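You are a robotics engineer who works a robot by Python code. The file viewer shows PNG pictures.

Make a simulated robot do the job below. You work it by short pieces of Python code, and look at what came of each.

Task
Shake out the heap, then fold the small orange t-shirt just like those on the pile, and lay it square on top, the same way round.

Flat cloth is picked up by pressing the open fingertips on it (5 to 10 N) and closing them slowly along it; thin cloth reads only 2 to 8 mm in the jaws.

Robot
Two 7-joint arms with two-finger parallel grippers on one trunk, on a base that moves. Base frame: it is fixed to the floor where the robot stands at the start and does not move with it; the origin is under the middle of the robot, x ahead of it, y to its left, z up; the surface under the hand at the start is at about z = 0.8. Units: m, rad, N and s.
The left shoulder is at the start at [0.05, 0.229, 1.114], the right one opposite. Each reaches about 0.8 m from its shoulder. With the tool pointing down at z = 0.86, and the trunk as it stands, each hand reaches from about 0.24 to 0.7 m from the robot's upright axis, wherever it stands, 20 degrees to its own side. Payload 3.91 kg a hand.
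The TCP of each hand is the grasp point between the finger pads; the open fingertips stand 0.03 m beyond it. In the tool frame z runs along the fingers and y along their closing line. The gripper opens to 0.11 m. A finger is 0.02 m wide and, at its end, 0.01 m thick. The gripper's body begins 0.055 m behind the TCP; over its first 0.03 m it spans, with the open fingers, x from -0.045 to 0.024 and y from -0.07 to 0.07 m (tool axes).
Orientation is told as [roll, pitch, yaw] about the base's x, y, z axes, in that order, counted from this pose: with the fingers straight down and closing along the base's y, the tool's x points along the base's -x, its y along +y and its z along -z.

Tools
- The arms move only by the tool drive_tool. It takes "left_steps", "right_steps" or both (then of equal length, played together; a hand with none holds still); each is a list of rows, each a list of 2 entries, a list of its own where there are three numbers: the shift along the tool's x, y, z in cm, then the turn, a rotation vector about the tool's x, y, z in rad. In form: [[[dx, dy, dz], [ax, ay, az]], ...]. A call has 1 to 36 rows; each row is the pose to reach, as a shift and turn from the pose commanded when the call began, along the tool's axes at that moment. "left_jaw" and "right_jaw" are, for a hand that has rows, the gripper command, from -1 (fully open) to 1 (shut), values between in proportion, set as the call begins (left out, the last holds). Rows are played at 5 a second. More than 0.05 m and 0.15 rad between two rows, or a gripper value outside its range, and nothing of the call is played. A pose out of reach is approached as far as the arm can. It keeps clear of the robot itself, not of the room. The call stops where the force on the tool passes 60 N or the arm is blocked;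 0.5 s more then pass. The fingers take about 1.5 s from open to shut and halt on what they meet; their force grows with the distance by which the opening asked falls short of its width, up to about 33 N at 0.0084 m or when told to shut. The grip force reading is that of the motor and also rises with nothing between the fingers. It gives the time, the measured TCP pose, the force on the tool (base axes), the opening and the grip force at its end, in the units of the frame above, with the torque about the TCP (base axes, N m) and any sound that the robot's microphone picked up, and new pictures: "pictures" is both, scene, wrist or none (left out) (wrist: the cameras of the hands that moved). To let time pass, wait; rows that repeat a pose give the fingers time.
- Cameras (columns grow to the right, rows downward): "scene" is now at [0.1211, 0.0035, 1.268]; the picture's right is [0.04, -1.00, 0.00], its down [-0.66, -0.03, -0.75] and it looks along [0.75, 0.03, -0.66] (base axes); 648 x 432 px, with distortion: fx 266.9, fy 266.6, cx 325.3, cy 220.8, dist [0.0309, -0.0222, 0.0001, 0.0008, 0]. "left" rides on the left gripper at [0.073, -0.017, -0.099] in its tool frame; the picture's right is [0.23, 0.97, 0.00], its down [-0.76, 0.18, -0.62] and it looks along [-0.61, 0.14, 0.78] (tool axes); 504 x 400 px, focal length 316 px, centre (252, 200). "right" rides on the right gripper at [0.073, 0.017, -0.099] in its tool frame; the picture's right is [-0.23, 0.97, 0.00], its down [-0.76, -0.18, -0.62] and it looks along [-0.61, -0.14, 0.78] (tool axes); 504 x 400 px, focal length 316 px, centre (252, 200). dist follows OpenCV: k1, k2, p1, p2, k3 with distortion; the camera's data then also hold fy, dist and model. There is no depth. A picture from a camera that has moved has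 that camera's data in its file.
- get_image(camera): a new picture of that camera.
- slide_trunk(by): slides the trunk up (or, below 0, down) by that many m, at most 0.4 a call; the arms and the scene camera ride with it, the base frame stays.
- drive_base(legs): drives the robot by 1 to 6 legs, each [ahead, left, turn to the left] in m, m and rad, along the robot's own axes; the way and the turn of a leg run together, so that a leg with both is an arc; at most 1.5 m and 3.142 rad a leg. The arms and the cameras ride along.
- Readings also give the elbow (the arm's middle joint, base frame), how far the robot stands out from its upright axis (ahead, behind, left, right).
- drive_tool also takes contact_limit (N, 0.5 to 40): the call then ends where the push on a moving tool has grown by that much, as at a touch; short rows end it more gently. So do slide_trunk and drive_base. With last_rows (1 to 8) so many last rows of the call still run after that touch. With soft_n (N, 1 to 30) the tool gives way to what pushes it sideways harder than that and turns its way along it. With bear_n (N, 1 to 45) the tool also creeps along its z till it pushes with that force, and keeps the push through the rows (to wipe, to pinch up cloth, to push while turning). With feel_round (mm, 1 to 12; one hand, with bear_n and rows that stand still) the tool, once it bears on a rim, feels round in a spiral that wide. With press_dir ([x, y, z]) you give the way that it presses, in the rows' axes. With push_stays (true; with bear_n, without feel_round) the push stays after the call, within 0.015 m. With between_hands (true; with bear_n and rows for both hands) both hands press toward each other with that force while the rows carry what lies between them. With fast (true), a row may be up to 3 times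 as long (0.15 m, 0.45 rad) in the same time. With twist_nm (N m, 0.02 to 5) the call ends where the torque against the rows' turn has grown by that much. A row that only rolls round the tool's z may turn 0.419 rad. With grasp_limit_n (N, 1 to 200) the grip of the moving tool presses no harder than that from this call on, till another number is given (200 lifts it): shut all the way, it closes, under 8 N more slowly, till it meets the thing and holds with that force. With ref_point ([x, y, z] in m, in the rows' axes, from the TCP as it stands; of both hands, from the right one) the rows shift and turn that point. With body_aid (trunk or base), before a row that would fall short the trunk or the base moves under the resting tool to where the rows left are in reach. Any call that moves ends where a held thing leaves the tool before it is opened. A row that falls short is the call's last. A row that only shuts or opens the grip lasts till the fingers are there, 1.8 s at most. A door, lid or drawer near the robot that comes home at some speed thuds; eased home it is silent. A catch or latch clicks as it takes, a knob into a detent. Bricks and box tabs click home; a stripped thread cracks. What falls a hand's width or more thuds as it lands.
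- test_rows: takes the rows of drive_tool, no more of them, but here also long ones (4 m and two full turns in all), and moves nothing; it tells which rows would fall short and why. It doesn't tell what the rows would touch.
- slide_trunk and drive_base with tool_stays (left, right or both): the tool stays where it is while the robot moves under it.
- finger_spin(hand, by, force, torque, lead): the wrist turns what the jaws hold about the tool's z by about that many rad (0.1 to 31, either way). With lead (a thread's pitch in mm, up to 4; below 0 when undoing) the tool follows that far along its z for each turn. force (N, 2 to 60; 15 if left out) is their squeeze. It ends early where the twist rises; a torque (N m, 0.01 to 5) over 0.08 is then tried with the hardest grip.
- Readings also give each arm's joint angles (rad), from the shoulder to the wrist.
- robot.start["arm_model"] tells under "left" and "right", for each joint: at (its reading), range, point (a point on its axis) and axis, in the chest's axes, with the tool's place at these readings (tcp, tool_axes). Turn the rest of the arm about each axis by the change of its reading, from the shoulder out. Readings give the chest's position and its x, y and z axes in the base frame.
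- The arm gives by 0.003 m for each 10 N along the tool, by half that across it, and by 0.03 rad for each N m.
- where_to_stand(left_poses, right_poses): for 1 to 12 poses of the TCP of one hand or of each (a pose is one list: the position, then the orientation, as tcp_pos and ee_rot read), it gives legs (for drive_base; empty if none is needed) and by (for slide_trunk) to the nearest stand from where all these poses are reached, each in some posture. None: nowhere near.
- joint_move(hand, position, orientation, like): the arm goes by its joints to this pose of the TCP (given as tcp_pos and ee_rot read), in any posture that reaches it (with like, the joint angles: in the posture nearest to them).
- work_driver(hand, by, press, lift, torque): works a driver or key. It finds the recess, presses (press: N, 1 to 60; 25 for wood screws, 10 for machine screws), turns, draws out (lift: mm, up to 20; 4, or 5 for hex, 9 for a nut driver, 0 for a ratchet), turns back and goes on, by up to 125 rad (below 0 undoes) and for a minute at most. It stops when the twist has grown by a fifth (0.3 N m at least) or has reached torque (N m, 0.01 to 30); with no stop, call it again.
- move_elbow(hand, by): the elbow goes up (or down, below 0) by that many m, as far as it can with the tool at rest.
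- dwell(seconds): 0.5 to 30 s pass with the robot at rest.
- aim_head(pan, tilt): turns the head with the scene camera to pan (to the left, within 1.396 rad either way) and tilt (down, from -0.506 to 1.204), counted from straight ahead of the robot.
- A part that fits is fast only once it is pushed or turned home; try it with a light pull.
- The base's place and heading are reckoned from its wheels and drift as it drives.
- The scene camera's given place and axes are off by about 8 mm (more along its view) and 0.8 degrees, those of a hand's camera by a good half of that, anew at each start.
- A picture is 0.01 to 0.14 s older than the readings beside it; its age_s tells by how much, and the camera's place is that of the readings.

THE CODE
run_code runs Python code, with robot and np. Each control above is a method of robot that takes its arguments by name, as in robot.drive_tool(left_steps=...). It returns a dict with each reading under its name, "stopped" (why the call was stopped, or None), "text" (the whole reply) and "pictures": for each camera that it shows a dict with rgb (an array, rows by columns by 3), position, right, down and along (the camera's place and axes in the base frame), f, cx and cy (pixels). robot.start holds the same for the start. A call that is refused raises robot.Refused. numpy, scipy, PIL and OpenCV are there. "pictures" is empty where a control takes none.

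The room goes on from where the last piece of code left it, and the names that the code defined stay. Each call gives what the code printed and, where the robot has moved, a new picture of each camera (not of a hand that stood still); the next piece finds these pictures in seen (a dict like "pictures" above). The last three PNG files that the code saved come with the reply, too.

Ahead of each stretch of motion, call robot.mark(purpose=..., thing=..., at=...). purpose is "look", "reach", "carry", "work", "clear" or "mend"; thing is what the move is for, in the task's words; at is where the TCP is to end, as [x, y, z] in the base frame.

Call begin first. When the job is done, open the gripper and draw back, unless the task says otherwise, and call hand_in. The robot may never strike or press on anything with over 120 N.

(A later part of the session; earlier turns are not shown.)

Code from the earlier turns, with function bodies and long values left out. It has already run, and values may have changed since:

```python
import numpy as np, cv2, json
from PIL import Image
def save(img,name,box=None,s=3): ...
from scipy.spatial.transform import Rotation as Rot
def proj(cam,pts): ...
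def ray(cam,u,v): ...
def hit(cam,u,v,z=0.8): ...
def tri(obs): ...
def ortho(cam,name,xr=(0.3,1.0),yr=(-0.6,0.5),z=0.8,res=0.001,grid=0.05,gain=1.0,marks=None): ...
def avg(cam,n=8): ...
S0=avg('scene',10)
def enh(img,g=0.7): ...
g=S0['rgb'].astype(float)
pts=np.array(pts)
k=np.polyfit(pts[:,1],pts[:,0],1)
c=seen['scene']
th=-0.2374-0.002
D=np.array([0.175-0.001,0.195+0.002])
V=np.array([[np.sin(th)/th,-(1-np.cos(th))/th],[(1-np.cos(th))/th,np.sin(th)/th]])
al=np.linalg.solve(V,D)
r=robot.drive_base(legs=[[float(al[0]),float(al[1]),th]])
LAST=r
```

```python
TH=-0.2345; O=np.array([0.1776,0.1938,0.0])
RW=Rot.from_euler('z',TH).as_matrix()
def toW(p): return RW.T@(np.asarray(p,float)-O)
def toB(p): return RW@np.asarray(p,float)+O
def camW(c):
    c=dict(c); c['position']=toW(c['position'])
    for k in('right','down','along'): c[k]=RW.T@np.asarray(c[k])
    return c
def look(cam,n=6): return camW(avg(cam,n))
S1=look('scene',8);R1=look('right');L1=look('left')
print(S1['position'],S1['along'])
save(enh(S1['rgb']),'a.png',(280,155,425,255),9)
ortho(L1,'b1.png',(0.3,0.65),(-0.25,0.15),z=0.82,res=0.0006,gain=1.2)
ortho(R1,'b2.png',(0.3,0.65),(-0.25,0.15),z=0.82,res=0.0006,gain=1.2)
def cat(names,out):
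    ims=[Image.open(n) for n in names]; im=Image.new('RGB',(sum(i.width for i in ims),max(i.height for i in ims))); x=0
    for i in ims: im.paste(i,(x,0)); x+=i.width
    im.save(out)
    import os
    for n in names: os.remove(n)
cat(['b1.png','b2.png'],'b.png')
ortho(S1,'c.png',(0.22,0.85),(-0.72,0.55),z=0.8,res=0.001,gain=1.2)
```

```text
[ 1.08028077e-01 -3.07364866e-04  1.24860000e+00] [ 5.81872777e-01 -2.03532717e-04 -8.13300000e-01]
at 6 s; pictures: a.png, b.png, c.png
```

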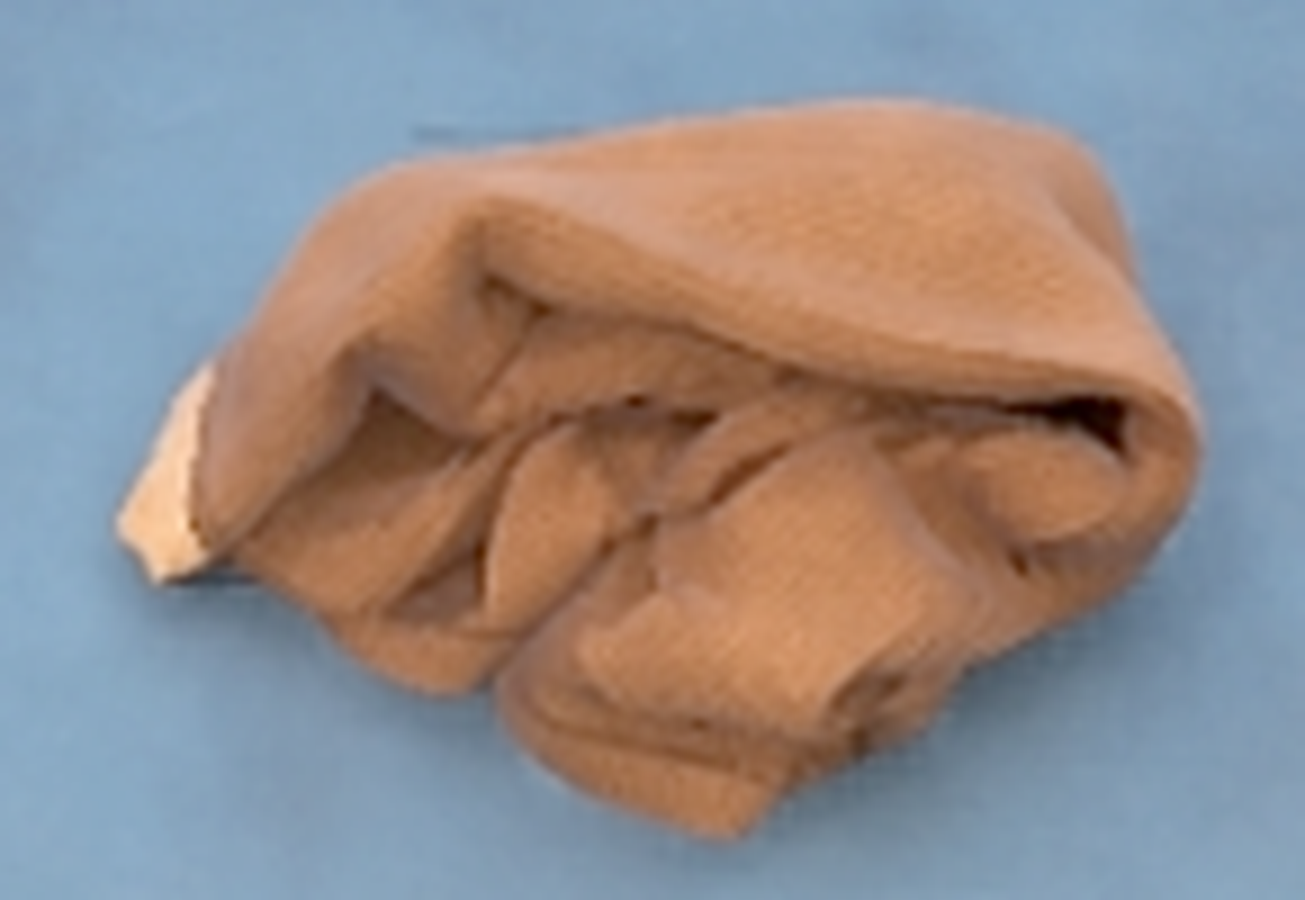

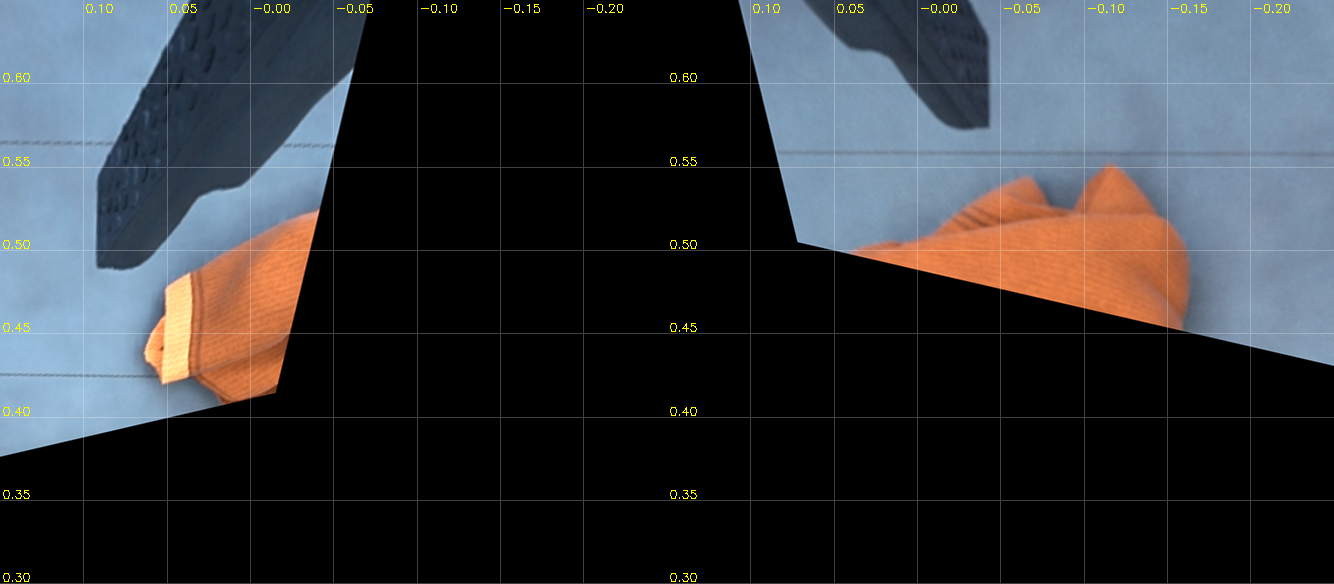

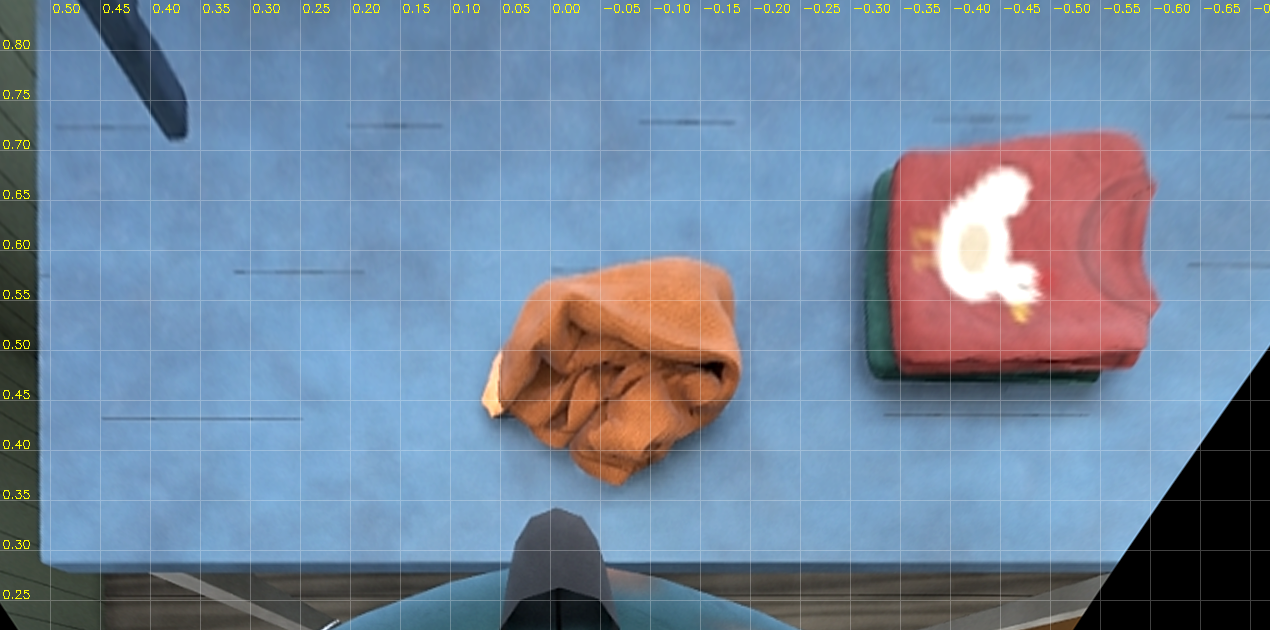

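```python
from scipy.spatial.transform import Slerp, RotationSpline
from scipy.interpolate import PchipInterpolator, CubicSpline
R0m=np.diag([-1.,1,-1])
def ori(yaw=0,pitch=0,roll=0):
    # degrees; yaw first about the tool, then lean about W y (pitch<0: fingers point ahead) and W x (roll>0: fingers point left)
    return (Rot.from_euler('x',roll,degrees=True)*Rot.from_euler('y',pitch,degrees=True)*Rot.from_euler('z',yaw,degrees=True)).as_matrix()@R0m
def pose(h,r=None):
    r=r or LAST
    return toW(r[h+'_tcp_pos']), RW.T@Rot.from_euler('xyz',r[h+'_ee_rot']).as_matrix()@R0m
def dense(h,wps,start=None,m=60):
    p0,R_=start or pose(h)
    ps=[p0]+[np.asarray(w[0],float) for w in wps]; Rs=[R_]
    for w in wps: Rs.append(w[1] if len(w)>1 and w[1] is not None else Rs[-1])
    s=np.arange(len(ps)); t=np.linspace(0,len(ps)-1,m*(len(ps)-1)+1)
    Pp=PchipInterpolator(s,np.array(ps))(t) if len(ps)>2 else ps[0]+(ps[1]-ps[0])*t[:,None]
    Rr=Slerp(s,Rot.from_matrix(np.array(Rs)))(t)
    return Pp,Rr
def plan(paths,step=0.04,rstep=0.125,ease=True,n=None,starts={}):
    D={h:dense(h,w,starts.get(h)) for h,w in paths.items()}
    cost=None
    for h,(Pp,Rr) in D.items():
        c=np.maximum(np.linalg.norm(np.diff(Pp,axis=0),axis=1)/step,(Rr[:-1].inv()*Rr[1:]).magnitude()/rstep)
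        cost=c if cost is None else np.maximum(cost,c)
    cum=np.r_[0,np.cumsum(cost+1e-9)]; T=cum[-1]
    N=n or max(2,int(np.ceil(T+(1.5 if ease else 0))))
    if ease and N>=4:
        w=np.ones(N); w[0]=0.5; w[-1]=0.35; w[-2]=0.75
    else: w=np.ones(N)
    tt=np.cumsum(w)/w.sum()*T
    f=np.interp(tt,cum,np.arange(len(cum)))
    out={}
    for h,(Pp,Rr) in D.items():
        k=np.arange(len(Pp))
        out[h]=(np.stack([np.interp(f,k,Pp[:,i]) for i in range(3)],1),Slerp(k,Rr)(np.clip(f,0,k[-1])).as_matrix())
    return out
def rows(h,ps,Rs):
    p0,R_=pose(h)
    return [[(R_.T@(p-p0)*100).round(3).tolist(),Rot.from_matrix(R_.T@R).as_rotvec().round(4).tolist()] for p,R in zip(ps,Rs)]
def rep(r):
    print('t',r['t'],'stopped:',r['stopped'])
    for h in('left','right'):
        p,R=pose(h,r)
        print(' ',h,p.round(4),'z',R[:,2].round(2),'y',R[:,1].round(2),'F',(RW.T@np.array(r[h+'_ft_force'])).round(1),'w',r[h+'_gripper_width'],'g',r[h+'_finger_force'],'q',np.round(r[h+'_joint angles'],2),'el',toW(r[h+'_elbow']).round(2))
    known=('t:','left_','right_','trunk','robot x','stands','chest','head')
    ex=[l for l in r['text'].split('\n') if not l.startswith(known)]
    if ex: print('  ',ex)
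    print('   chest z',r['chest position'][2])
def test(paths,**k):
    pl=plan(paths,**k)
    r=robot.test_rows(**{h+'_steps':rows(h,*pl[h]) for h in pl}); print(len(list(pl.values())[0][0]),'rows:',r['text'])
def play(pl,jaw={},hold=0,quiet=False,**kw):
    global LAST
    a={}
    for h in pl:
        rr=rows(h,*pl[h]); a[h+'_steps']=rr+[rr[-1]]*hold
        if h in jaw: a[h+'_jaw']=float(jaw[h])
    r=robot.drive_tool(**a,**kw); LAST=r
    if not quiet: rep(r)
    return r
def go(paths,jaw={},step=0.04,rstep=0.125,ease=True,n=None,hold=0,quiet=False,**kw):
    return play(plan(paths,step,rstep,ease,n),jaw,hold,quiet,**kw)
def jw(w): return float(np.clip(1-2*w/0.11,-1,1))
def mark(p,thing,at): robot.mark(purpose=p,thing=thing,at=toB(at).round(3).tolist())
rep(LAST)
pth={'left':[((0.44,0.065,0.96),ori(-90))]}
test(pth)
mark('reach','sleeve cuff of the orange t-shirt',(0.45,0.045,0.83))
go(pth)
L2=look('left'); S2=look('scene')
ortho(L2,'a.png',(0.3,0.62),(-0.25,0.17),z=0.82,res=0.0004,gain=1.2)
```

```text
t 5.9 stopped: None
  left [0.3954 0.2278 1.0733] z [-0. -0. -1.] y [ 0.  1. -0.] F [ 0.1  0.1 -0.2] w 0.11 g 0.0 q [ 2.12  0.94 -1.74  1.95  1.97 -1.7   1.  ] el [0.22 0.47 1.21]
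  right [ 0.4846 -0.1742  1.075 ] z [ 0.    0.01 -1.  ] y [-0.    1.    0.01] F [-0.1 -0.2  0.1] w 0.11 g 0.1 q [ 1.98  0.64 -1.68  1.56 -1.24  1.7  -2.22] el [ 0.29 -0.4   1.22]
   chest z 1.1146
15 rows: every row is in reach
t 9.2 stopped: None
  left [0.4408 0.0651 0.96  ] z [-0.  0. -1.] y [1. 0. 0.] F [-0.1  0.6 -0.4] w 0.11 g 0.1 q [ 1.78  0.44 -1.71  1.74  1.74 -1.5  -0.3 ] el [0.33 0.35 1.17]
  right [ 0.4851 -0.1735  1.0753] z [ 0.    0.01 -1.  ] y [-0.    1.    0.01] F [ 0.  -0.1 -0.1] w 0.11 g 0.0 q [ 1.98  0.64 -1.68  1.56 -1.24  1.7  -2.22] el [ 0.29 -0.4   1.22]
   ["left joints allow a turn about the tool's z of: [2.618, -3.316]"]
   chest z 1.1138
at 9 s; pictures: scene, left, a.png
```

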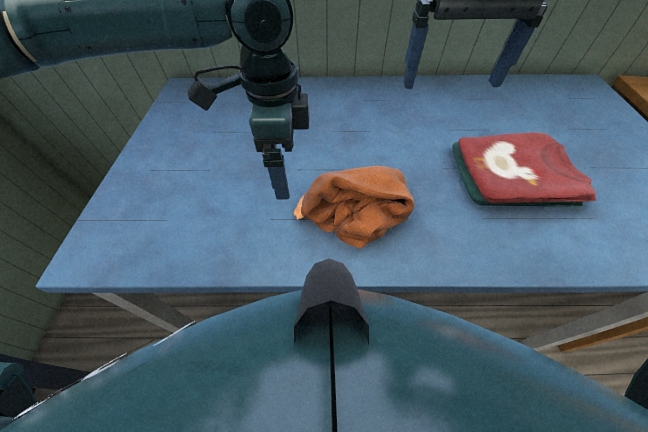

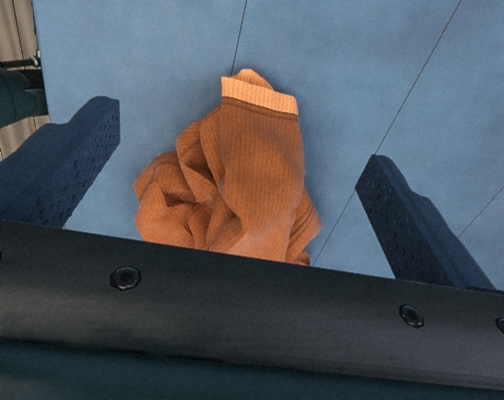

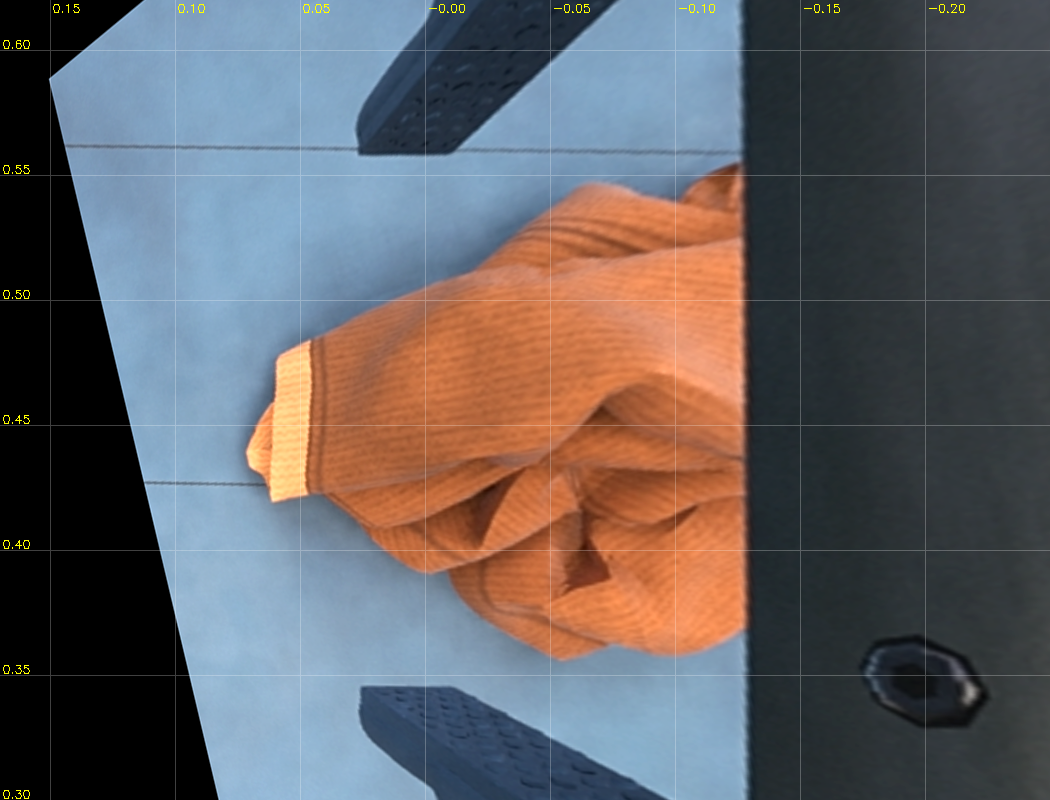

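```python
save(L2['rgb'],'a1.png',(190,50,330,170),5); save(L1['rgb'],'a2.png',(0,0,140,120),5); cat(['a1.png','a2.png'],'a.png')
print(tri([(L2,221,77),(L1,76,24)]),tri([(L2,296,98),(L1,79,81)]),tri([(L2,246,69),(L1,89,47)]))
print(tri([(L2,221,77),(S1,280+160/9,155+580/9)]),tri([(L2,246,69),(S1,280+120/9,155+520/9)]))
```

```text
(array([0.41855278, 0.0603127 , 0.82788124]), [0.0032245827277827964, 0.0032245827277827955]) (array([0.4745623 , 0.05860118, 0.83033703]), [0.003737021740298549, 0.0037370217402985743]) (array([0.43467357, 0.07281255, 0.83521314]), [0.002307983510384129, 0.0023079835103842496])
(array([0.42069457, 0.0567983 , 0.81407503]), [0.002423350593296331, 0.002423350593296402]) (array([0.43788986, 0.0668359 , 0.81369687]), [0.0023221510538415473, 0.0023221510538414627])
at 9 s; pictures: a.png
```

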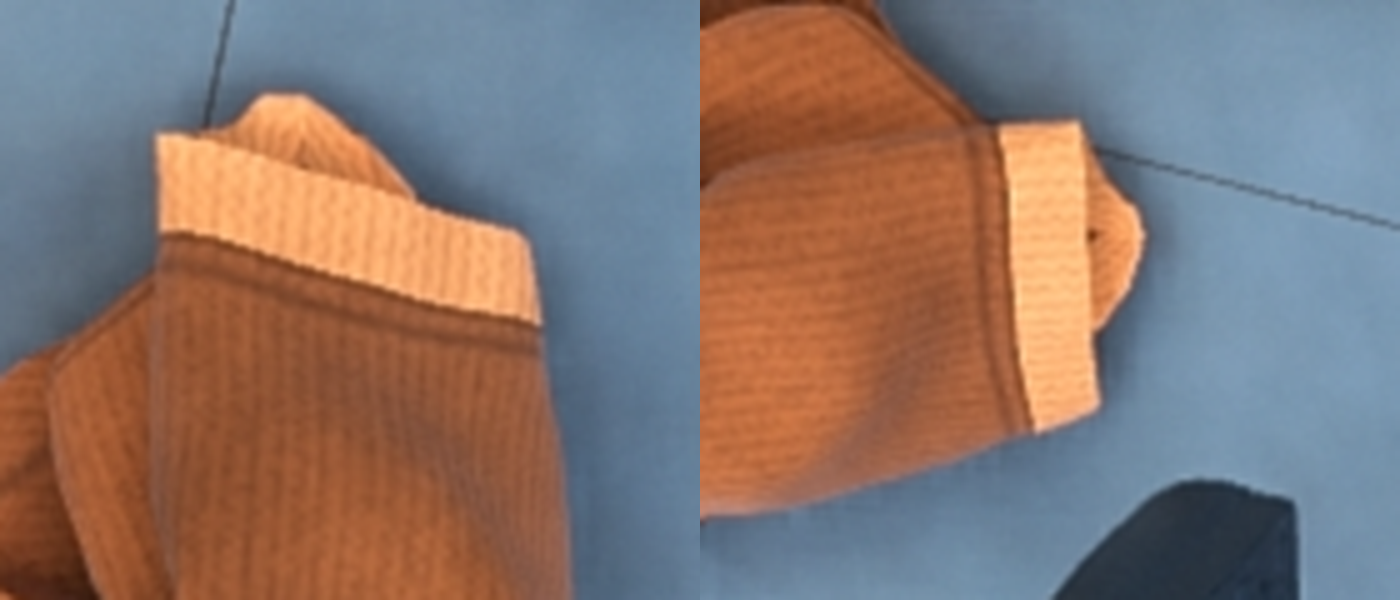

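```python
r=go({'left':[((0.448,0.047,0.848),ori(-90))]},jaw={'left':jw(0.095)})
r=go({'left':[((0.448,0.047,0.820),ori(-90))]},step=0.004,ease=False,contact_limit=4)
```

```text
t 10.6 stopped: None
  left [0.4474 0.0472 0.8477] z [-0.  0. -1.] y [1. 0. 0.] F [ 0.1  0.6 -0.2] w 0.0952 g 0.0 q [ 1.58  0.36 -1.83  1.65  1.56 -1.32 -0.28] el [0.35 0.32 1.11]
  right [ 0.485  -0.1736  1.0753] z [ 0.    0.01 -1.  ] y [-0.    1.    0.01] F [ 0.2 -0.3  0. ] w 0.11 g 0.0 q [ 1.98  0.65 -1.68  1.56 -1.24  1.7  -2.22] el [ 0.29 -0.4   1.22]
   ["left joints allow a turn about the tool's z of: [2.618, -3.316]"]
   chest z 1.1151
t 12.3 stopped: stopped in row 6 (left hand): the force on the tool changed by as much as was asked; the commanded pose now lies on the row's line, as far along as the tool got
  left [0.4476 0.047  0.8312] z [ 0.  0. -1.] y [1. 0. 0.] F [0.3 0.5 0.2] w 0.0952 g 0.0 q [ 1.55  0.35 -1.84  1.63  1.53 -1.29 -0.28] el [0.35 0.32 1.1 ]
  right [ 0.4849 -0.1737  1.0752] z [ 0.    0.01 -1.  ] y [-0.    1.    0.01] F [ 0.2 -0.3  0. ] w 0.11 g 0.0 q [ 1.98  0.65 -1.68  1.56 -1.24  1.7  -2.22] el [ 0.29 -0.4   1.22]
   ["left joints allow a turn about the tool's z of: [2.618, -3.316]", "stopped in row 6 (left hand): the force on the tool changed by as much as was asked; the commanded pose now lies on the row's line, as far along as the tool got"]
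   chest z 1.115
at 12 s; pictures: scene, left
```

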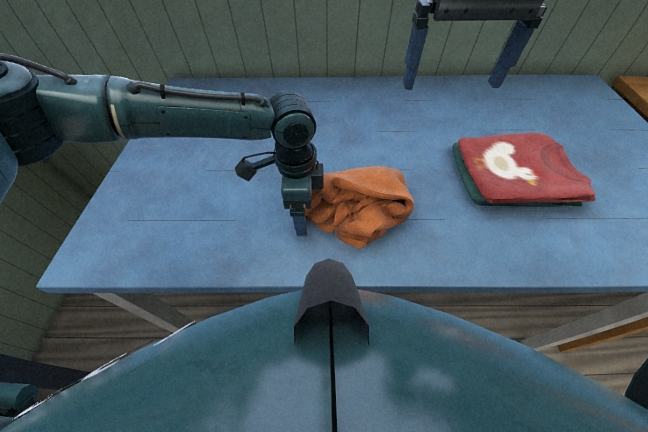

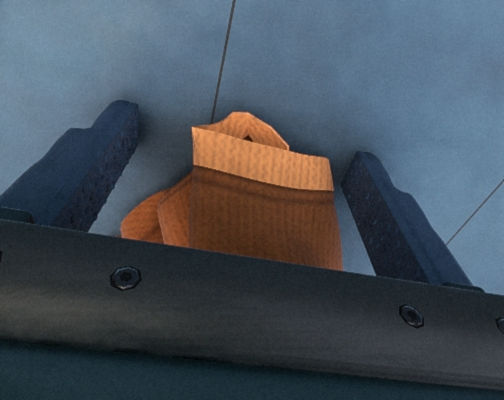

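```python
p,R=pose('left')
r=play({'left':(np.array([p]),np.array([R]))},jaw={'left':1})
pth={'left':[((0.45,0.04,0.98),ori(-90,0,-5)),((0.46,0.03,1.27),ori(-90,0,-55))]}
test(pth)
if r['left_gripper_width']>0.001:
    mark('work','shake out the orange t-shirt',(0.46,0.03,1.27))
    go(pth)
```

```text
t 17.5 stopped: None
  left [0.4476 0.0468 0.8313] z [ 0.   -0.01 -1.  ] y [ 1.  0. -0.] F [-0.1  0.2 -0.3] w 0.0059 g 5.4 q [ 1.55  0.36 -1.84  1.64  1.53 -1.29 -0.28] el [0.35 0.32 1.1 ]
  right [ 0.485  -0.1737  1.0753] z [ 0.    0.01 -1.  ] y [-0.    1.    0.01] F [ 0.1 -0.3 -0.1] w 0.11 g 0.0 q [ 1.98  0.65 -1.68  1.56 -1.24  1.7  -2.22] el [ 0.29 -0.4   1.22]
   ["left joints allow a turn about the tool's z of: [2.618, -3.316]"]
   chest z 1.1151
13 rows: every row is in reach
t 20.6 stopped: None
  left [0.4595 0.0287 1.2704] z [-0.   -0.82 -0.58] y [ 1. -0. -0.] F [-0.5  0.2 -0.4] w 0.0059 g 5.0 q [ 1.87  0.55 -1.13  1.41  2.25 -1.35 -0.48] el [0.31 0.38 1.2 ]
  right [ 0.4851 -0.1735  1.0754] z [ 0.    0.01 -1.  ] y [-0.    1.    0.01] F [ 0.1 -0.2  0. ] w 0.11 g 0.1 q [ 1.98  0.65 -1.68  1.56 -1.24  1.7  -2.22] el [ 0.29 -0.4   1.22]
   ["left joints allow a turn about the tool's z of: [2.618, -3.84]"]
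   chest z 1.1148
at 21 s; pictures: scene, left
```

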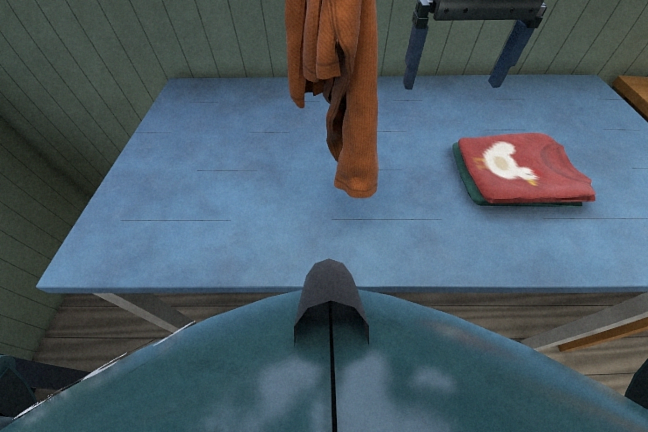

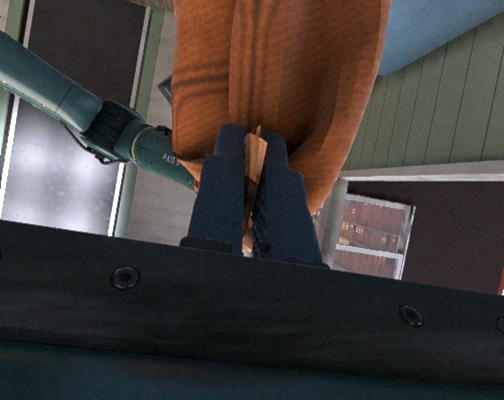

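```python
mark('look','hanging orange t-shirt',(0.46,0.03,1.27))
LAST=robot.aim_head(pan=0.0,tilt=0.45)
S3=look('scene',8); R3=look('right'); L3=look('left')
save(enh(S3['rgb']),'a.png',(230,40,430,360),3.6)
save(enh(R3['rgb']),'b.png',None,1.5)
```

```text
at 24 s; pictures: scene, a.png, b.png
```

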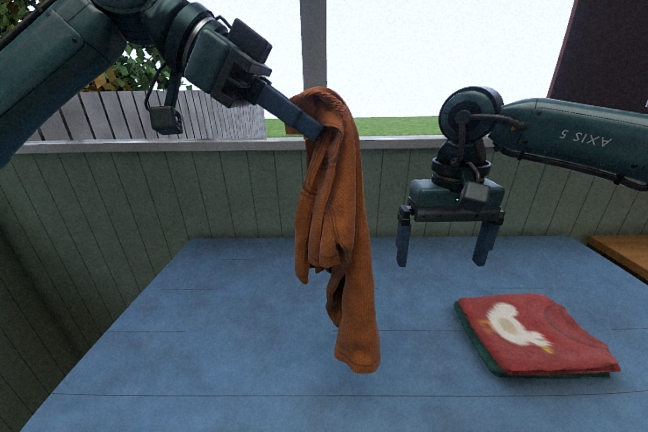

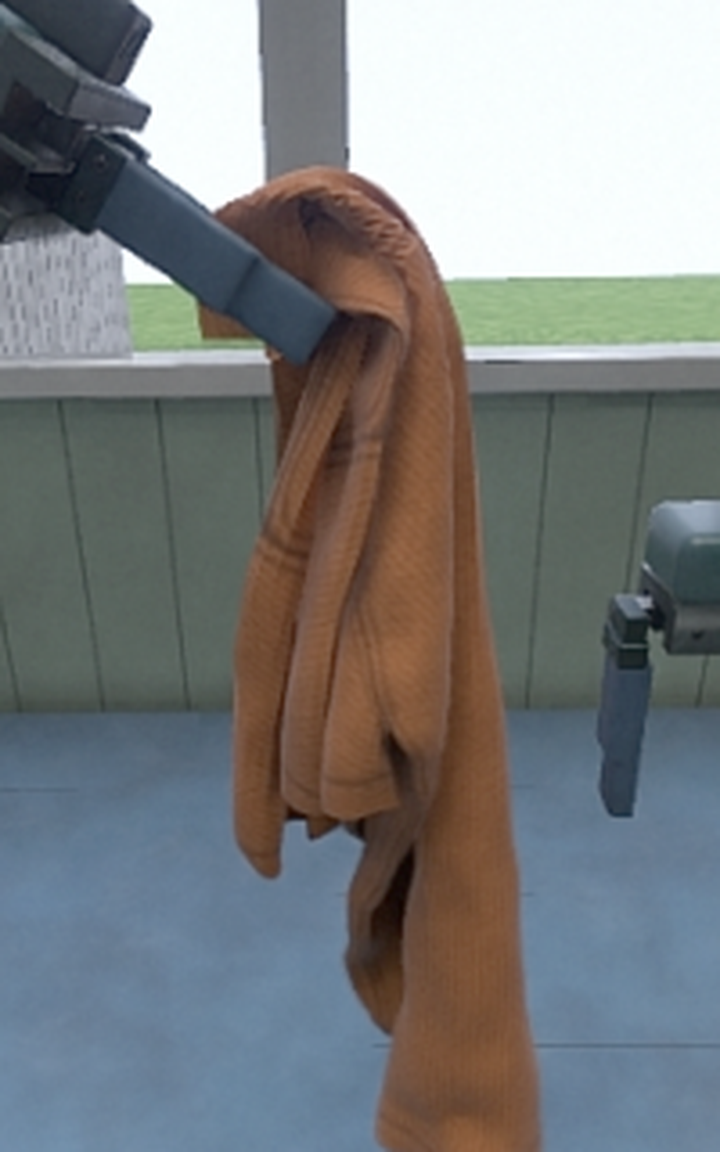

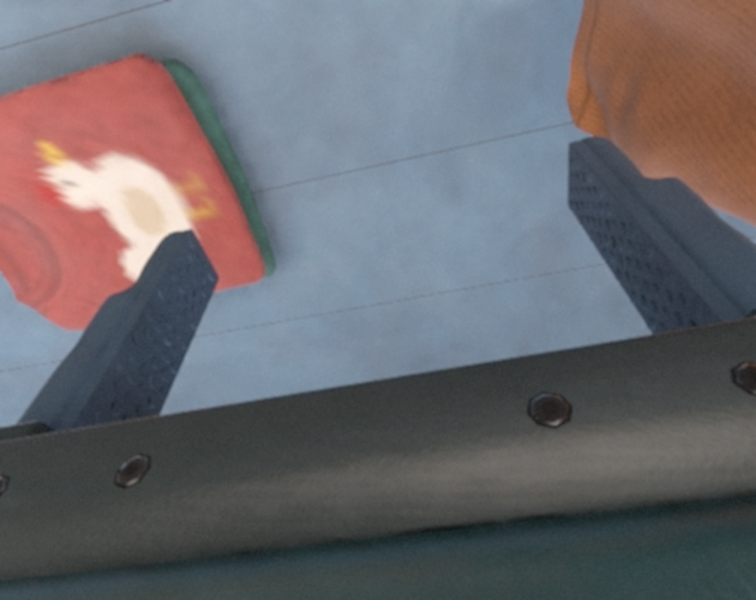

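```python
S3=look('scene',14)
save(enh(S3['rgb'],0.6),'a.png',(275,80,395,300),5.5)
save(enh(L3['rgb'],0.7),'b.png',(130,0,430,280),4)
print(S3['position'],L3['position'])
print('seam1',tri([(L3,200,80),(S3,230+285/3.6,40+545/3.6)]))
print('seam2',tri([(L3,262,45),(S3,230+355/3.6,40+450/3.6)]))
print('seam1b',tri([(L3,200,80),(S3,230+355/3.6,40+450/3.6)]))
print('seam2b',tri([(L3,262,45),(S3,230+285/3.6,40+545/3.6)]))
```

```text
[1.31175634e-01 4.93031257e-04 1.29500000e+00] [0.44361008 0.15162567 1.2674    ]
seam1 (array([0.42577574, 0.01328801, 1.20967504]), [0.018312282257319068, 0.018312282257318815])
seam2 (array([ 0.45791837, -0.00153665,  1.20772762]), [0.006581675914929014, 0.006581675914929072])
seam1b (array([ 0.43069041, -0.00387674,  1.22171422]), [0.0009612821894008727, 0.0009612821894011268])
seam2b (array([0.45133038, 0.01566172, 1.19489282]), [0.012944324702614543, 0.012944324702614592])
at 24 s; pictures: a.png, b.png
```

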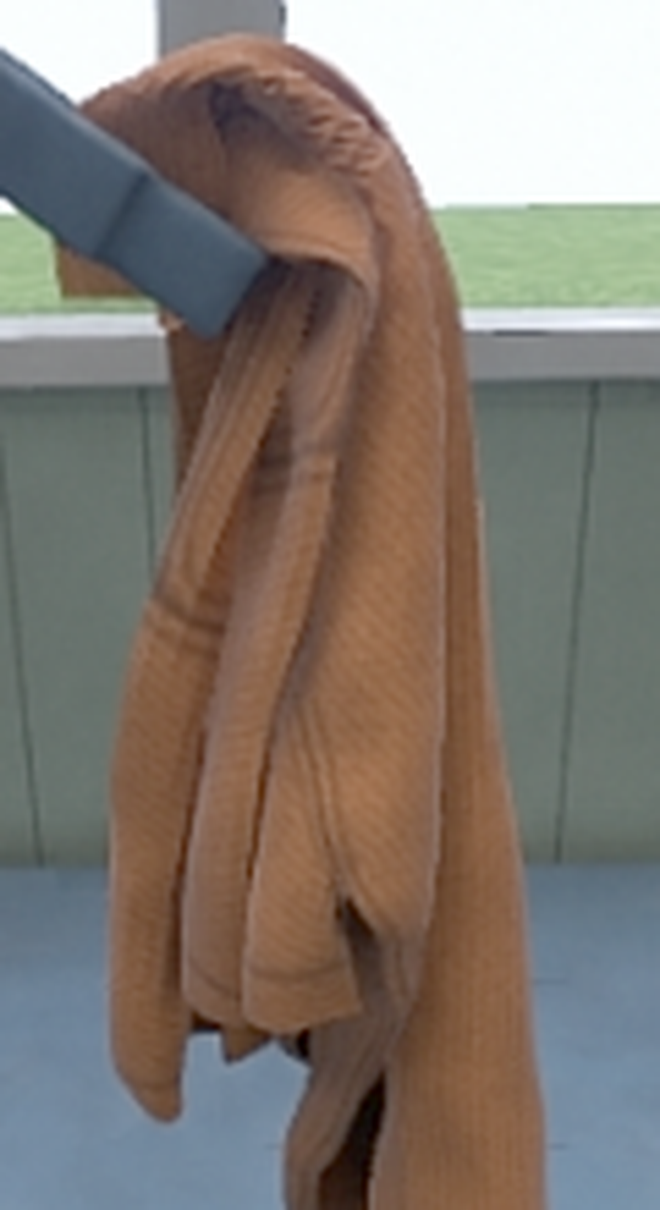

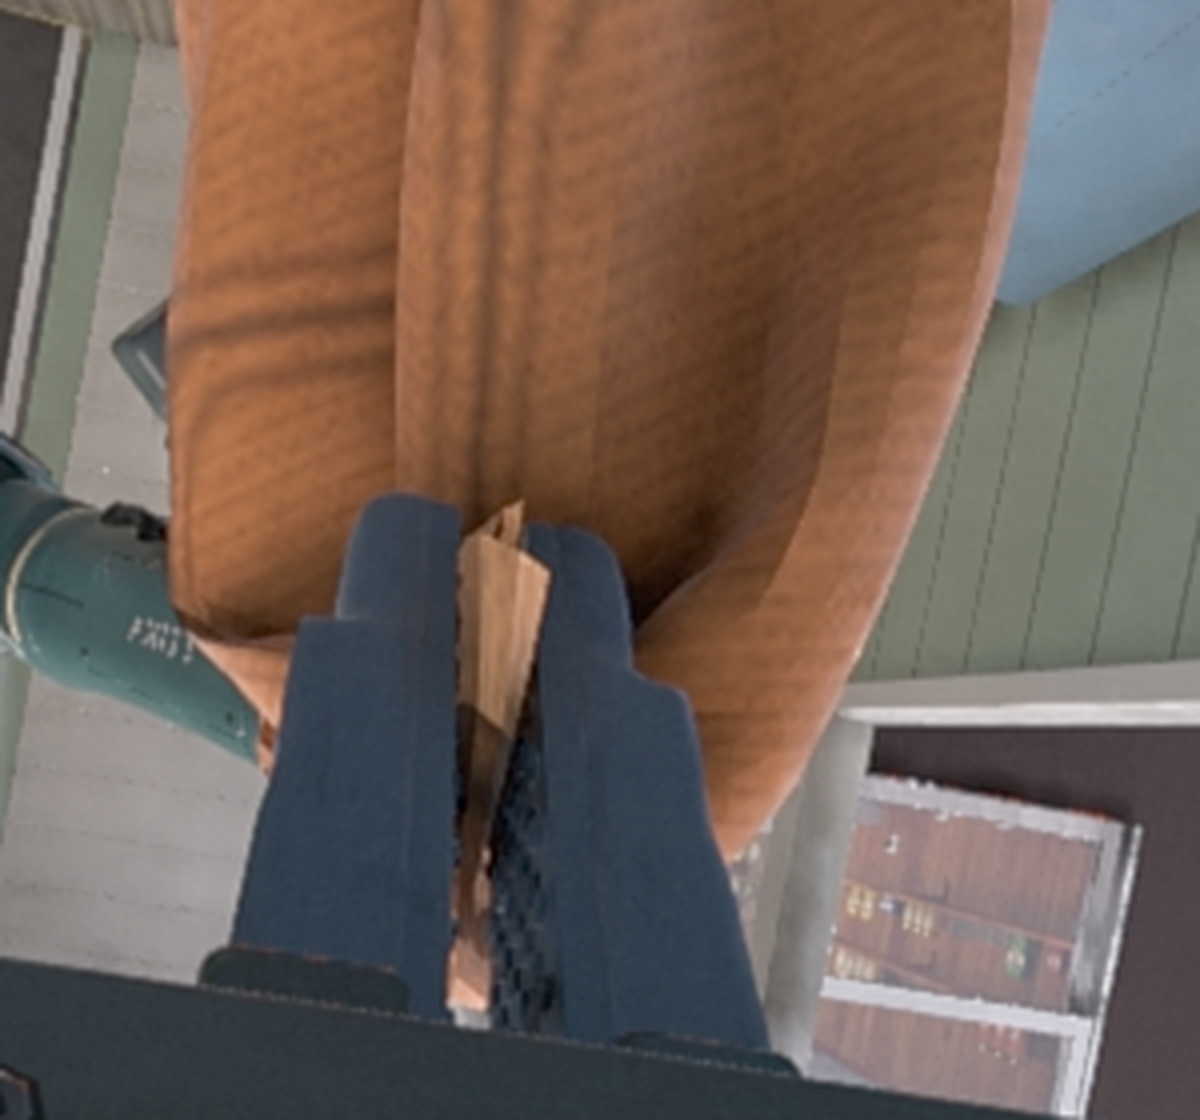

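```python
from scipy.optimize import least_squares
AM=robot.start['arm_model']
def fk(h,q,cz=1.1145,allp=False):
    m=AM[h]; R=np.eye(3); t=np.zeros(3); pts=[]
    for i in range(7):
        a=np.array(m['axis'][i]);a=a/np.linalg.norm(a); p=np.array(m['point'][i])
        pts.append(R@p+t)
        Ri=Rot.from_rotvec(a*(q[i]-m['at'][i])).as_matrix()
        t=t+R@(p-Ri@p); R=R@Ri
    off=np.array([0,0,cz]); Rt=R@np.array(m['tool_axes']).T
    if allp: return R@np.array(m['tcp'])+t+off,Rt,np.array(pts)+off
    return R@np.array(m['tcp'])+t+off,Rt
def ik(h,p,R,q0,cz=1.1145,w=0.003):
    rg=np.array(AM[h]['range']); q0=np.clip(q0,rg[:,0]+0.06,rg[:,1]-0.06)
    def f(q):
        a,b=fk(h,q,cz); return np.r_[(a-p),0.3*Rot.from_matrix(b.T@R).as_rotvec(),w*(q-q0)]
    s=least_squares(f,q0,bounds=(rg[:,0]+0.05,rg[:,1]-0.05)); e=f(s.x)
    return s.x,np.linalg.norm(e[:3]),np.linalg.norm(e[3:6])/0.3
for h in('left','right'): print(fk(h,LAST[h+'_joint angles'])[0],pose(h)[0],np.abs(fk(h,LAST[h+'_joint angles'])[1]-pose(h)[1]).max())
def hor(az,down=0):
    # fingers point along azimuth az, dipped by 'down' degrees; camera below; closing line level
    return Rot.from_euler('z',az,degrees=True).as_matrix()@ori(0,-(90-down))
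qr=np.array(LAST['right_joint angles']); qalt=qr+np.array([0,0,0,0,np.pi,-2*qr[5],np.pi])
for name,q0 in(('same',qr),('alt',qalt)):
    q=q0
    for p,R in [((0.46,-0.10,1.16),hor(50,20)),((0.53,-0.02,1.19),hor(50,20)),((0.48,-0.08,1.25),ori(90,0,30)),((0.48,-0.05,1.28),ori(90,0,20)),((0.42,-0.14,1.25),ori(90,0,10)),((0.35,0.1,0.84),ori(0))]:
        q,e1,e2=ik('right',np.array(p),R,q); print(name,p,q.round(2),round(e1,3),round(e2,2),fk('right',q,allp=True)[2][3].round(2))
```

```text
[0.45909788 0.02829636 1.27001136] [0.45990725 0.02874938 1.2696    ] 0.0009059919670869807
[ 0.48471929 -0.17458575  1.07472569] [ 0.48512177 -0.17363087  1.0753    ] 0.0015227079247876944
same (0.46, -0.1, 1.16) [ 1.82  1.09 -1.45  2.19 -1.71  0.62 -2.68] 0.0 0.0 [ 0.21 -0.49  1.16]
same (0.53, -0.02, 1.19) [ 1.86  0.72 -1.47  1.86 -1.77  0.64 -2.63] 0.0 0.0 [ 0.29 -0.42  1.19]
same (0.48, -0.08, 1.25) [ 1.64  0.34 -0.61  1.66 -1.36  1.96 -2.95] 0.092 0.29 [ 0.34 -0.32  1.15]
same (0.48, -0.05, 1.28) [ 1.81  0.29 -0.79  1.54 -1.3   1.96 -2.95] 0.097 0.31 [ 0.34 -0.3   1.2 ]
same (0.42, -0.14, 1.25) [ 1.9   0.55 -0.95  1.79 -1.07  1.96 -2.95] 0.093 0.27 [ 0.31 -0.38  1.21]
same (0.35, 0.1, 0.84) [ 1.29 -0.03 -1.57  1.6  -1.85  1.59 -1.51] 0.0 0.0 [ 0.35 -0.2   1.03]
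alt (0.46, -0.1, 1.16) [ 1.82  1.09 -1.45  2.19  1.43 -0.62  0.46] 0.0 0.0 [ 0.21 -0.49  1.16]
alt (0.53, -0.02, 1.19) [ 1.86  0.72 -1.47  1.86  1.37 -0.64  0.51] 0.0 0.0 [ 0.29 -0.42  1.19]
alt (0.48, -0.08, 1.25) [ 1.97  0.45 -1.19  1.19  2.09 -1.78 -0.55] 0.0 0.0 [ 0.31 -0.35  1.23]
alt (0.48, -0.05, 1.28) [ 2.11  0.24 -1.26  0.94  2.04 -1.93 -0.59] 0.0 0.0 [ 0.31 -0.28  1.28]
alt (0.42, -0.14, 1.25) [ 2.19  0.56 -1.42  1.39  2.17 -1.96 -0.52] 0.0 0.0 [ 0.27 -0.38  1.28]
alt (0.35, 0.1, 0.84) [ 1.55 -0.06 -1.81  1.6   1.54 -1.33  1.67] 0.0 0.0 [ 0.36 -0.19  1.1 ]
at 24 s; pictures: none, as the robot has not moved
```

```python
def euler_of(RWm):
    return Rot.from_matrix(RW@RWm@R0m.T).as_euler('xyz').tolist()
pg=np.array([0.462,-0.105,1.215]); Rg=hor(50,15)
qg,e1,e2=ik('right',pg,Rg,qalt); print(qg.round(2),e1,e2)
for s in np.linspace(0,1,9):
    p,R=fk('right',qr+(qg-qr)*s); print(p.round(3),R[:,2].round(2))
RL=Rot.from_euler('z',25,degrees=True).as_matrix()@ori(-90,0,-50)
pth={'left':[((0.56,0.04,1.275),RL)]}
test(pth)
```

```text
[ 1.87  1.08 -1.37  2.13  1.53 -0.62  0.42] 4.2858990226421546e-05 0.00019886866548176154
[ 0.485 -0.175  1.075] [ 0.01  0.01 -1.  ]
[ 0.45  -0.1    1.097] [-0.1   0.45 -0.89]
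[ 0.421 -0.045  1.153] [-0.17  0.79 -0.59]
[ 0.41  -0.021  1.225] [-0.14  0.97 -0.21]
[ 0.422 -0.025  1.288] [0.01 0.99 0.11]
[ 0.449 -0.046  1.32 ] [0.25 0.93 0.28]
[ 0.477 -0.072  1.314] [0.49 0.83 0.25]
[ 0.485 -0.093  1.274] [0.64 0.77 0.05]
[ 0.462 -0.105  1.215] [ 0.62  0.74 -0.26]
6 rows: every row is in reach
at 24 s; pictures: scene
```

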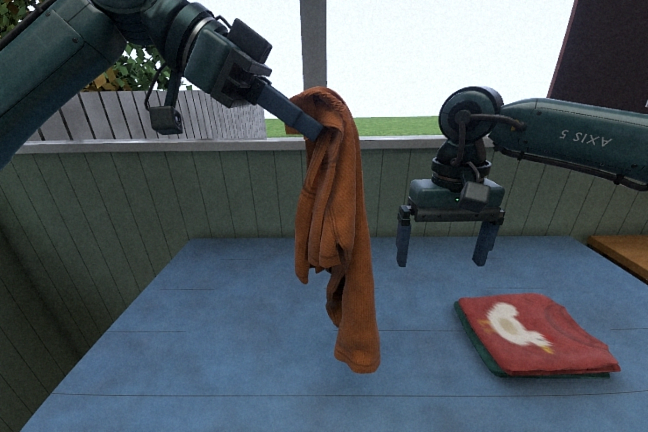

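```python
mark('carry','orange t-shirt, shoulder toward the right hand',(0.56,0.06,1.275))
go({'left':[((0.56,0.06,1.275),RL)]},step=0.03,rstep=0.08)
pg=np.array([0.462,-0.085,1.22]); qg,_,_=ik('right',pg,Rg,qalt)
mark('reach','near shoulder of the orange t-shirt',(0.53,0.0,1.21))
LAST=robot.joint_move(hand='right',position=toB(pg).tolist(),orientation=euler_of(Rg),like=qg.tolist()); rep(LAST)
S4=look('scene',8); R4=look('right'); L4=look('left')
save(enh(S4['rgb'],0.6),'a.png',(250,80,390,300),5)
save(enh(R4['rgb'],0.7)[::-1,::-1],'b.png',None,2.2)
```

```text
t 26.2 stopped: None
  left [0.5603 0.0598 1.2751] z [ 0.32 -0.7  -0.64] y [ 0.91  0.42 -0.  ] F [0.4 0.2 0. ] w 0.0059 g 5.3 q [ 1.98  0.48 -1.28  1.16  2.02 -1.31 -0.3 ] el [0.31 0.36 1.23]
  right [ 0.4851 -0.1736  1.0752] z [ 0.    0.01 -1.  ] y [-0.    1.    0.01] F [ 0.2 -0.3  0.1] w 0.11 g 0.1 q [ 1.98  0.64 -1.68  1.56 -1.24  1.7  -2.22] el [ 0.29 -0.4   1.22]
   ["left joints allow a turn about the tool's z of: [2.618, -3.665]"]
   chest z 1.1141
t 30.4 stopped: None
  left [0.5599 0.0597 1.2753] z [ 0.32 -0.7  -0.64] y [0.91 0.42 0.  ] F [ 0.1  0.3 -0.7] w 0.0059 g 4.9 q [ 1.97  0.48 -1.28  1.17  2.02 -1.31 -0.3 ] el [0.31 0.36 1.23]
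  right [ 0.4616 -0.0846  1.2202] z [ 0.62  0.74 -0.26] y [-0.77  0.64 -0.  ] F [0.1 0.3 0.2] w 0.11 g 0.1 q [ 2.03  1.03 -1.54  2.13  1.47 -0.56  0.53] el [ 0.21 -0.48  1.19]
   chest z 1.1146
at 31 s; pictures: scene, right, left, a.png, b.png
```

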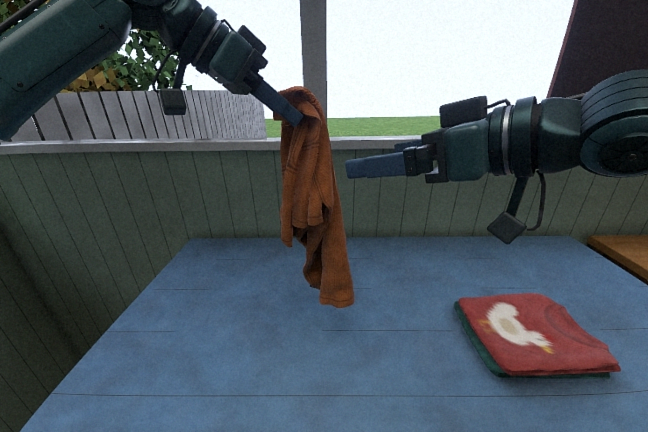

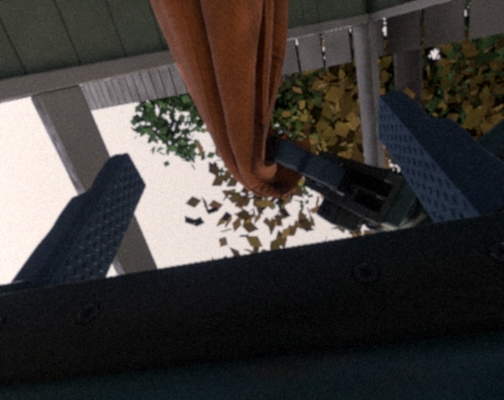

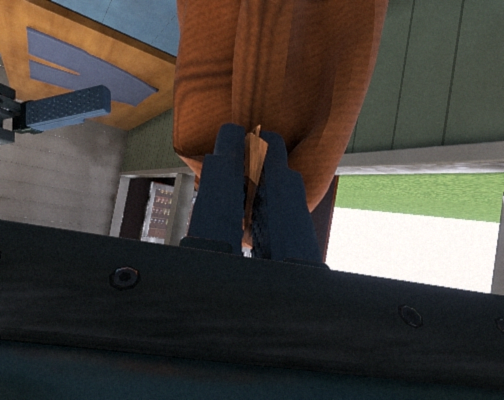

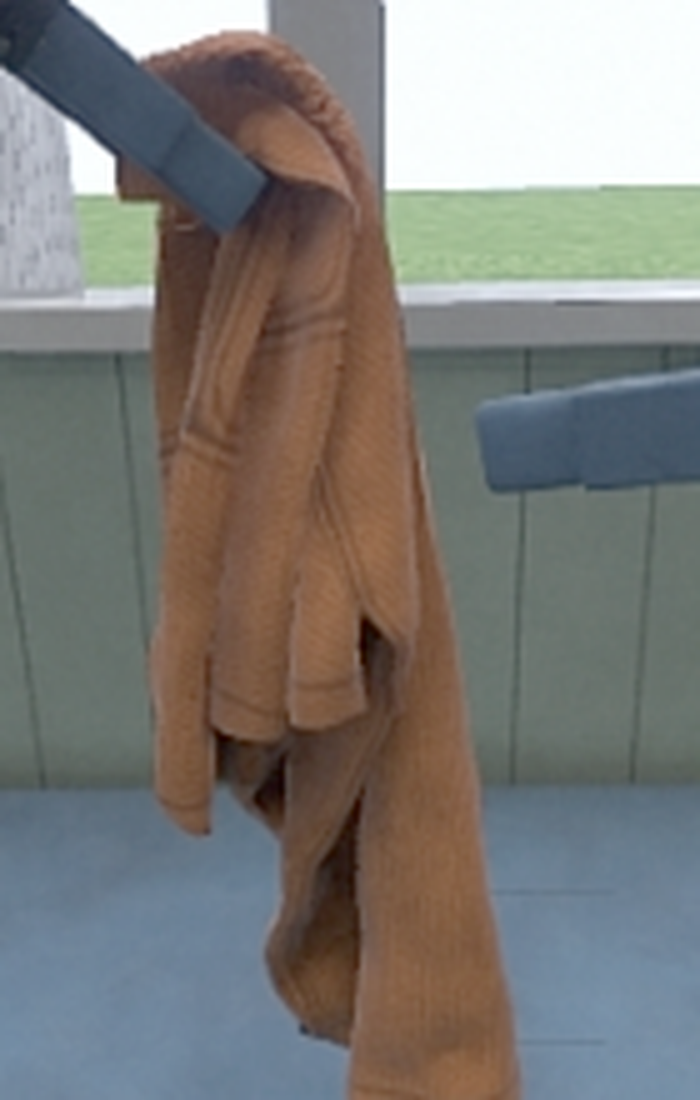

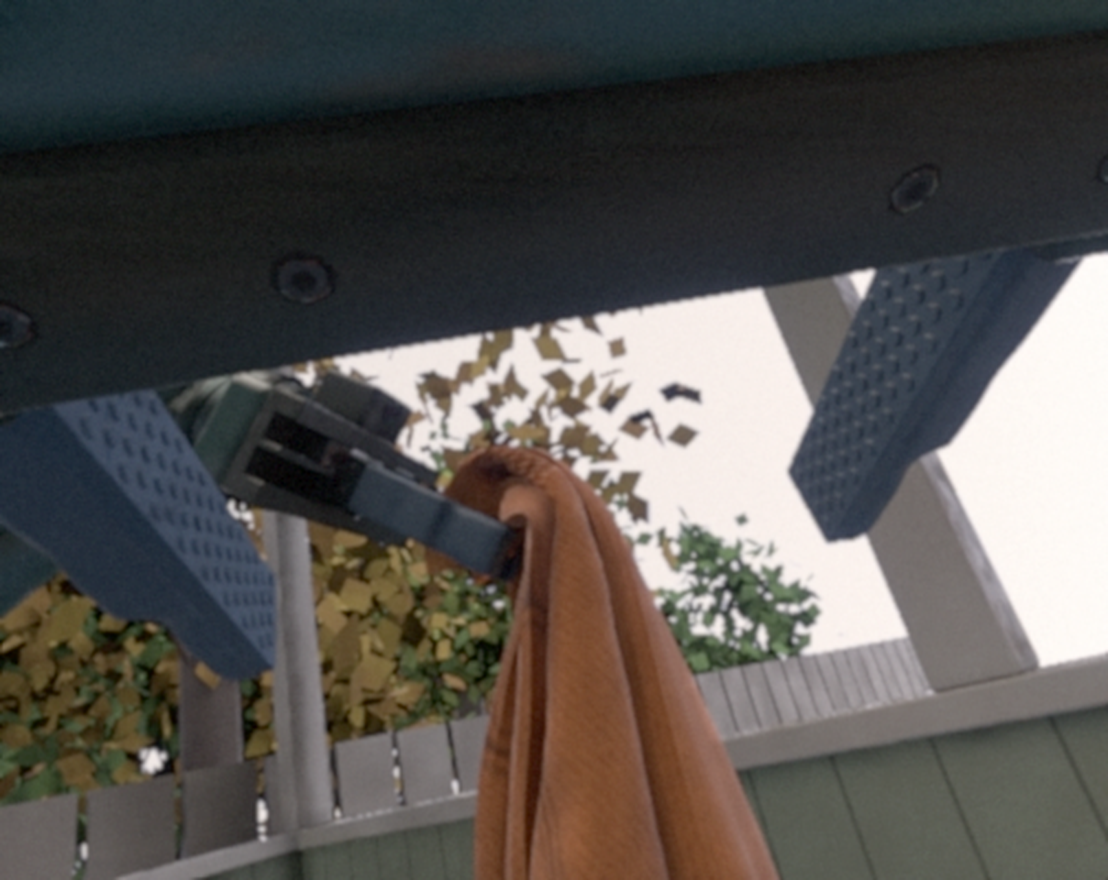

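```python
R4=look('right',16)
save(np.clip(enh(R4['rgb'],0.7)*1.4,0,255).astype(np.uint8),'a.png',(170,0,320,200),6)
S4=look('scene',14)
save(np.clip(enh(S4['rgb'],0.7)*1.3,0,255).astype(np.uint8),'b.png',(275,100,345,250),8)
A=(S4,250+345/5,80+325/5)
print(tri([(R4,504-535/2.2,400-603/2.2),A]))
print(tri([(L4,176,87),A]))
print(tri([(L4,176,87),(R4,504-535/2.2,400-603/2.2)]))
# finger tips for camera check
for h in('left','right'):
    p,R=pose(h); w=LAST[h+'_gripper_width']
    tips=[p+R@np.array([sx*0.01,sy*w/2,0.03]) for sy in(-1,1) for sx in (-1,1)]
    print(h,proj(S4,tips).round(1).tolist(),proj(R4,tips).round(1).tolist(),proj(L4,tips).round(1).tolist())
```

```text
(array([0.5425278 , 0.01045244, 1.22093678]), [0.002404846165866516, 0.0024048461658668385])
(array([0.53852089, 0.00873186, 1.22627873]), [0.0024540386486441787, 0.002454038648643726])
(array([0.53941739, 0.00661605, 1.22275808]), [0.005059917963579089, 0.005059917963579759])
left [[304.5, 114.5], [297.0, 125.6], [303.1, 114.2], [295.7, 125.2]] [[263.6, 169.7], [273.0, 149.4], [261.1, 168.4], [270.3, 148.4]] [[239.7, 168.7], [248.8, 131.8], [251.6, 171.0], [261.6, 134.6]]
right [[391.9, 147.8], [393.7, 161.7], [347.0, 161.9], [350.0, 178.9]] [[150.5, 190.3], [132.6, 157.1], [373.1, 146.9], [373.4, 105.8]] [[111.7, 104.1], [111.0, 78.8], [-75.1, 4.5], [-73.2, -39.0]]
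at 31 s; pictures: a.png, b.png
```

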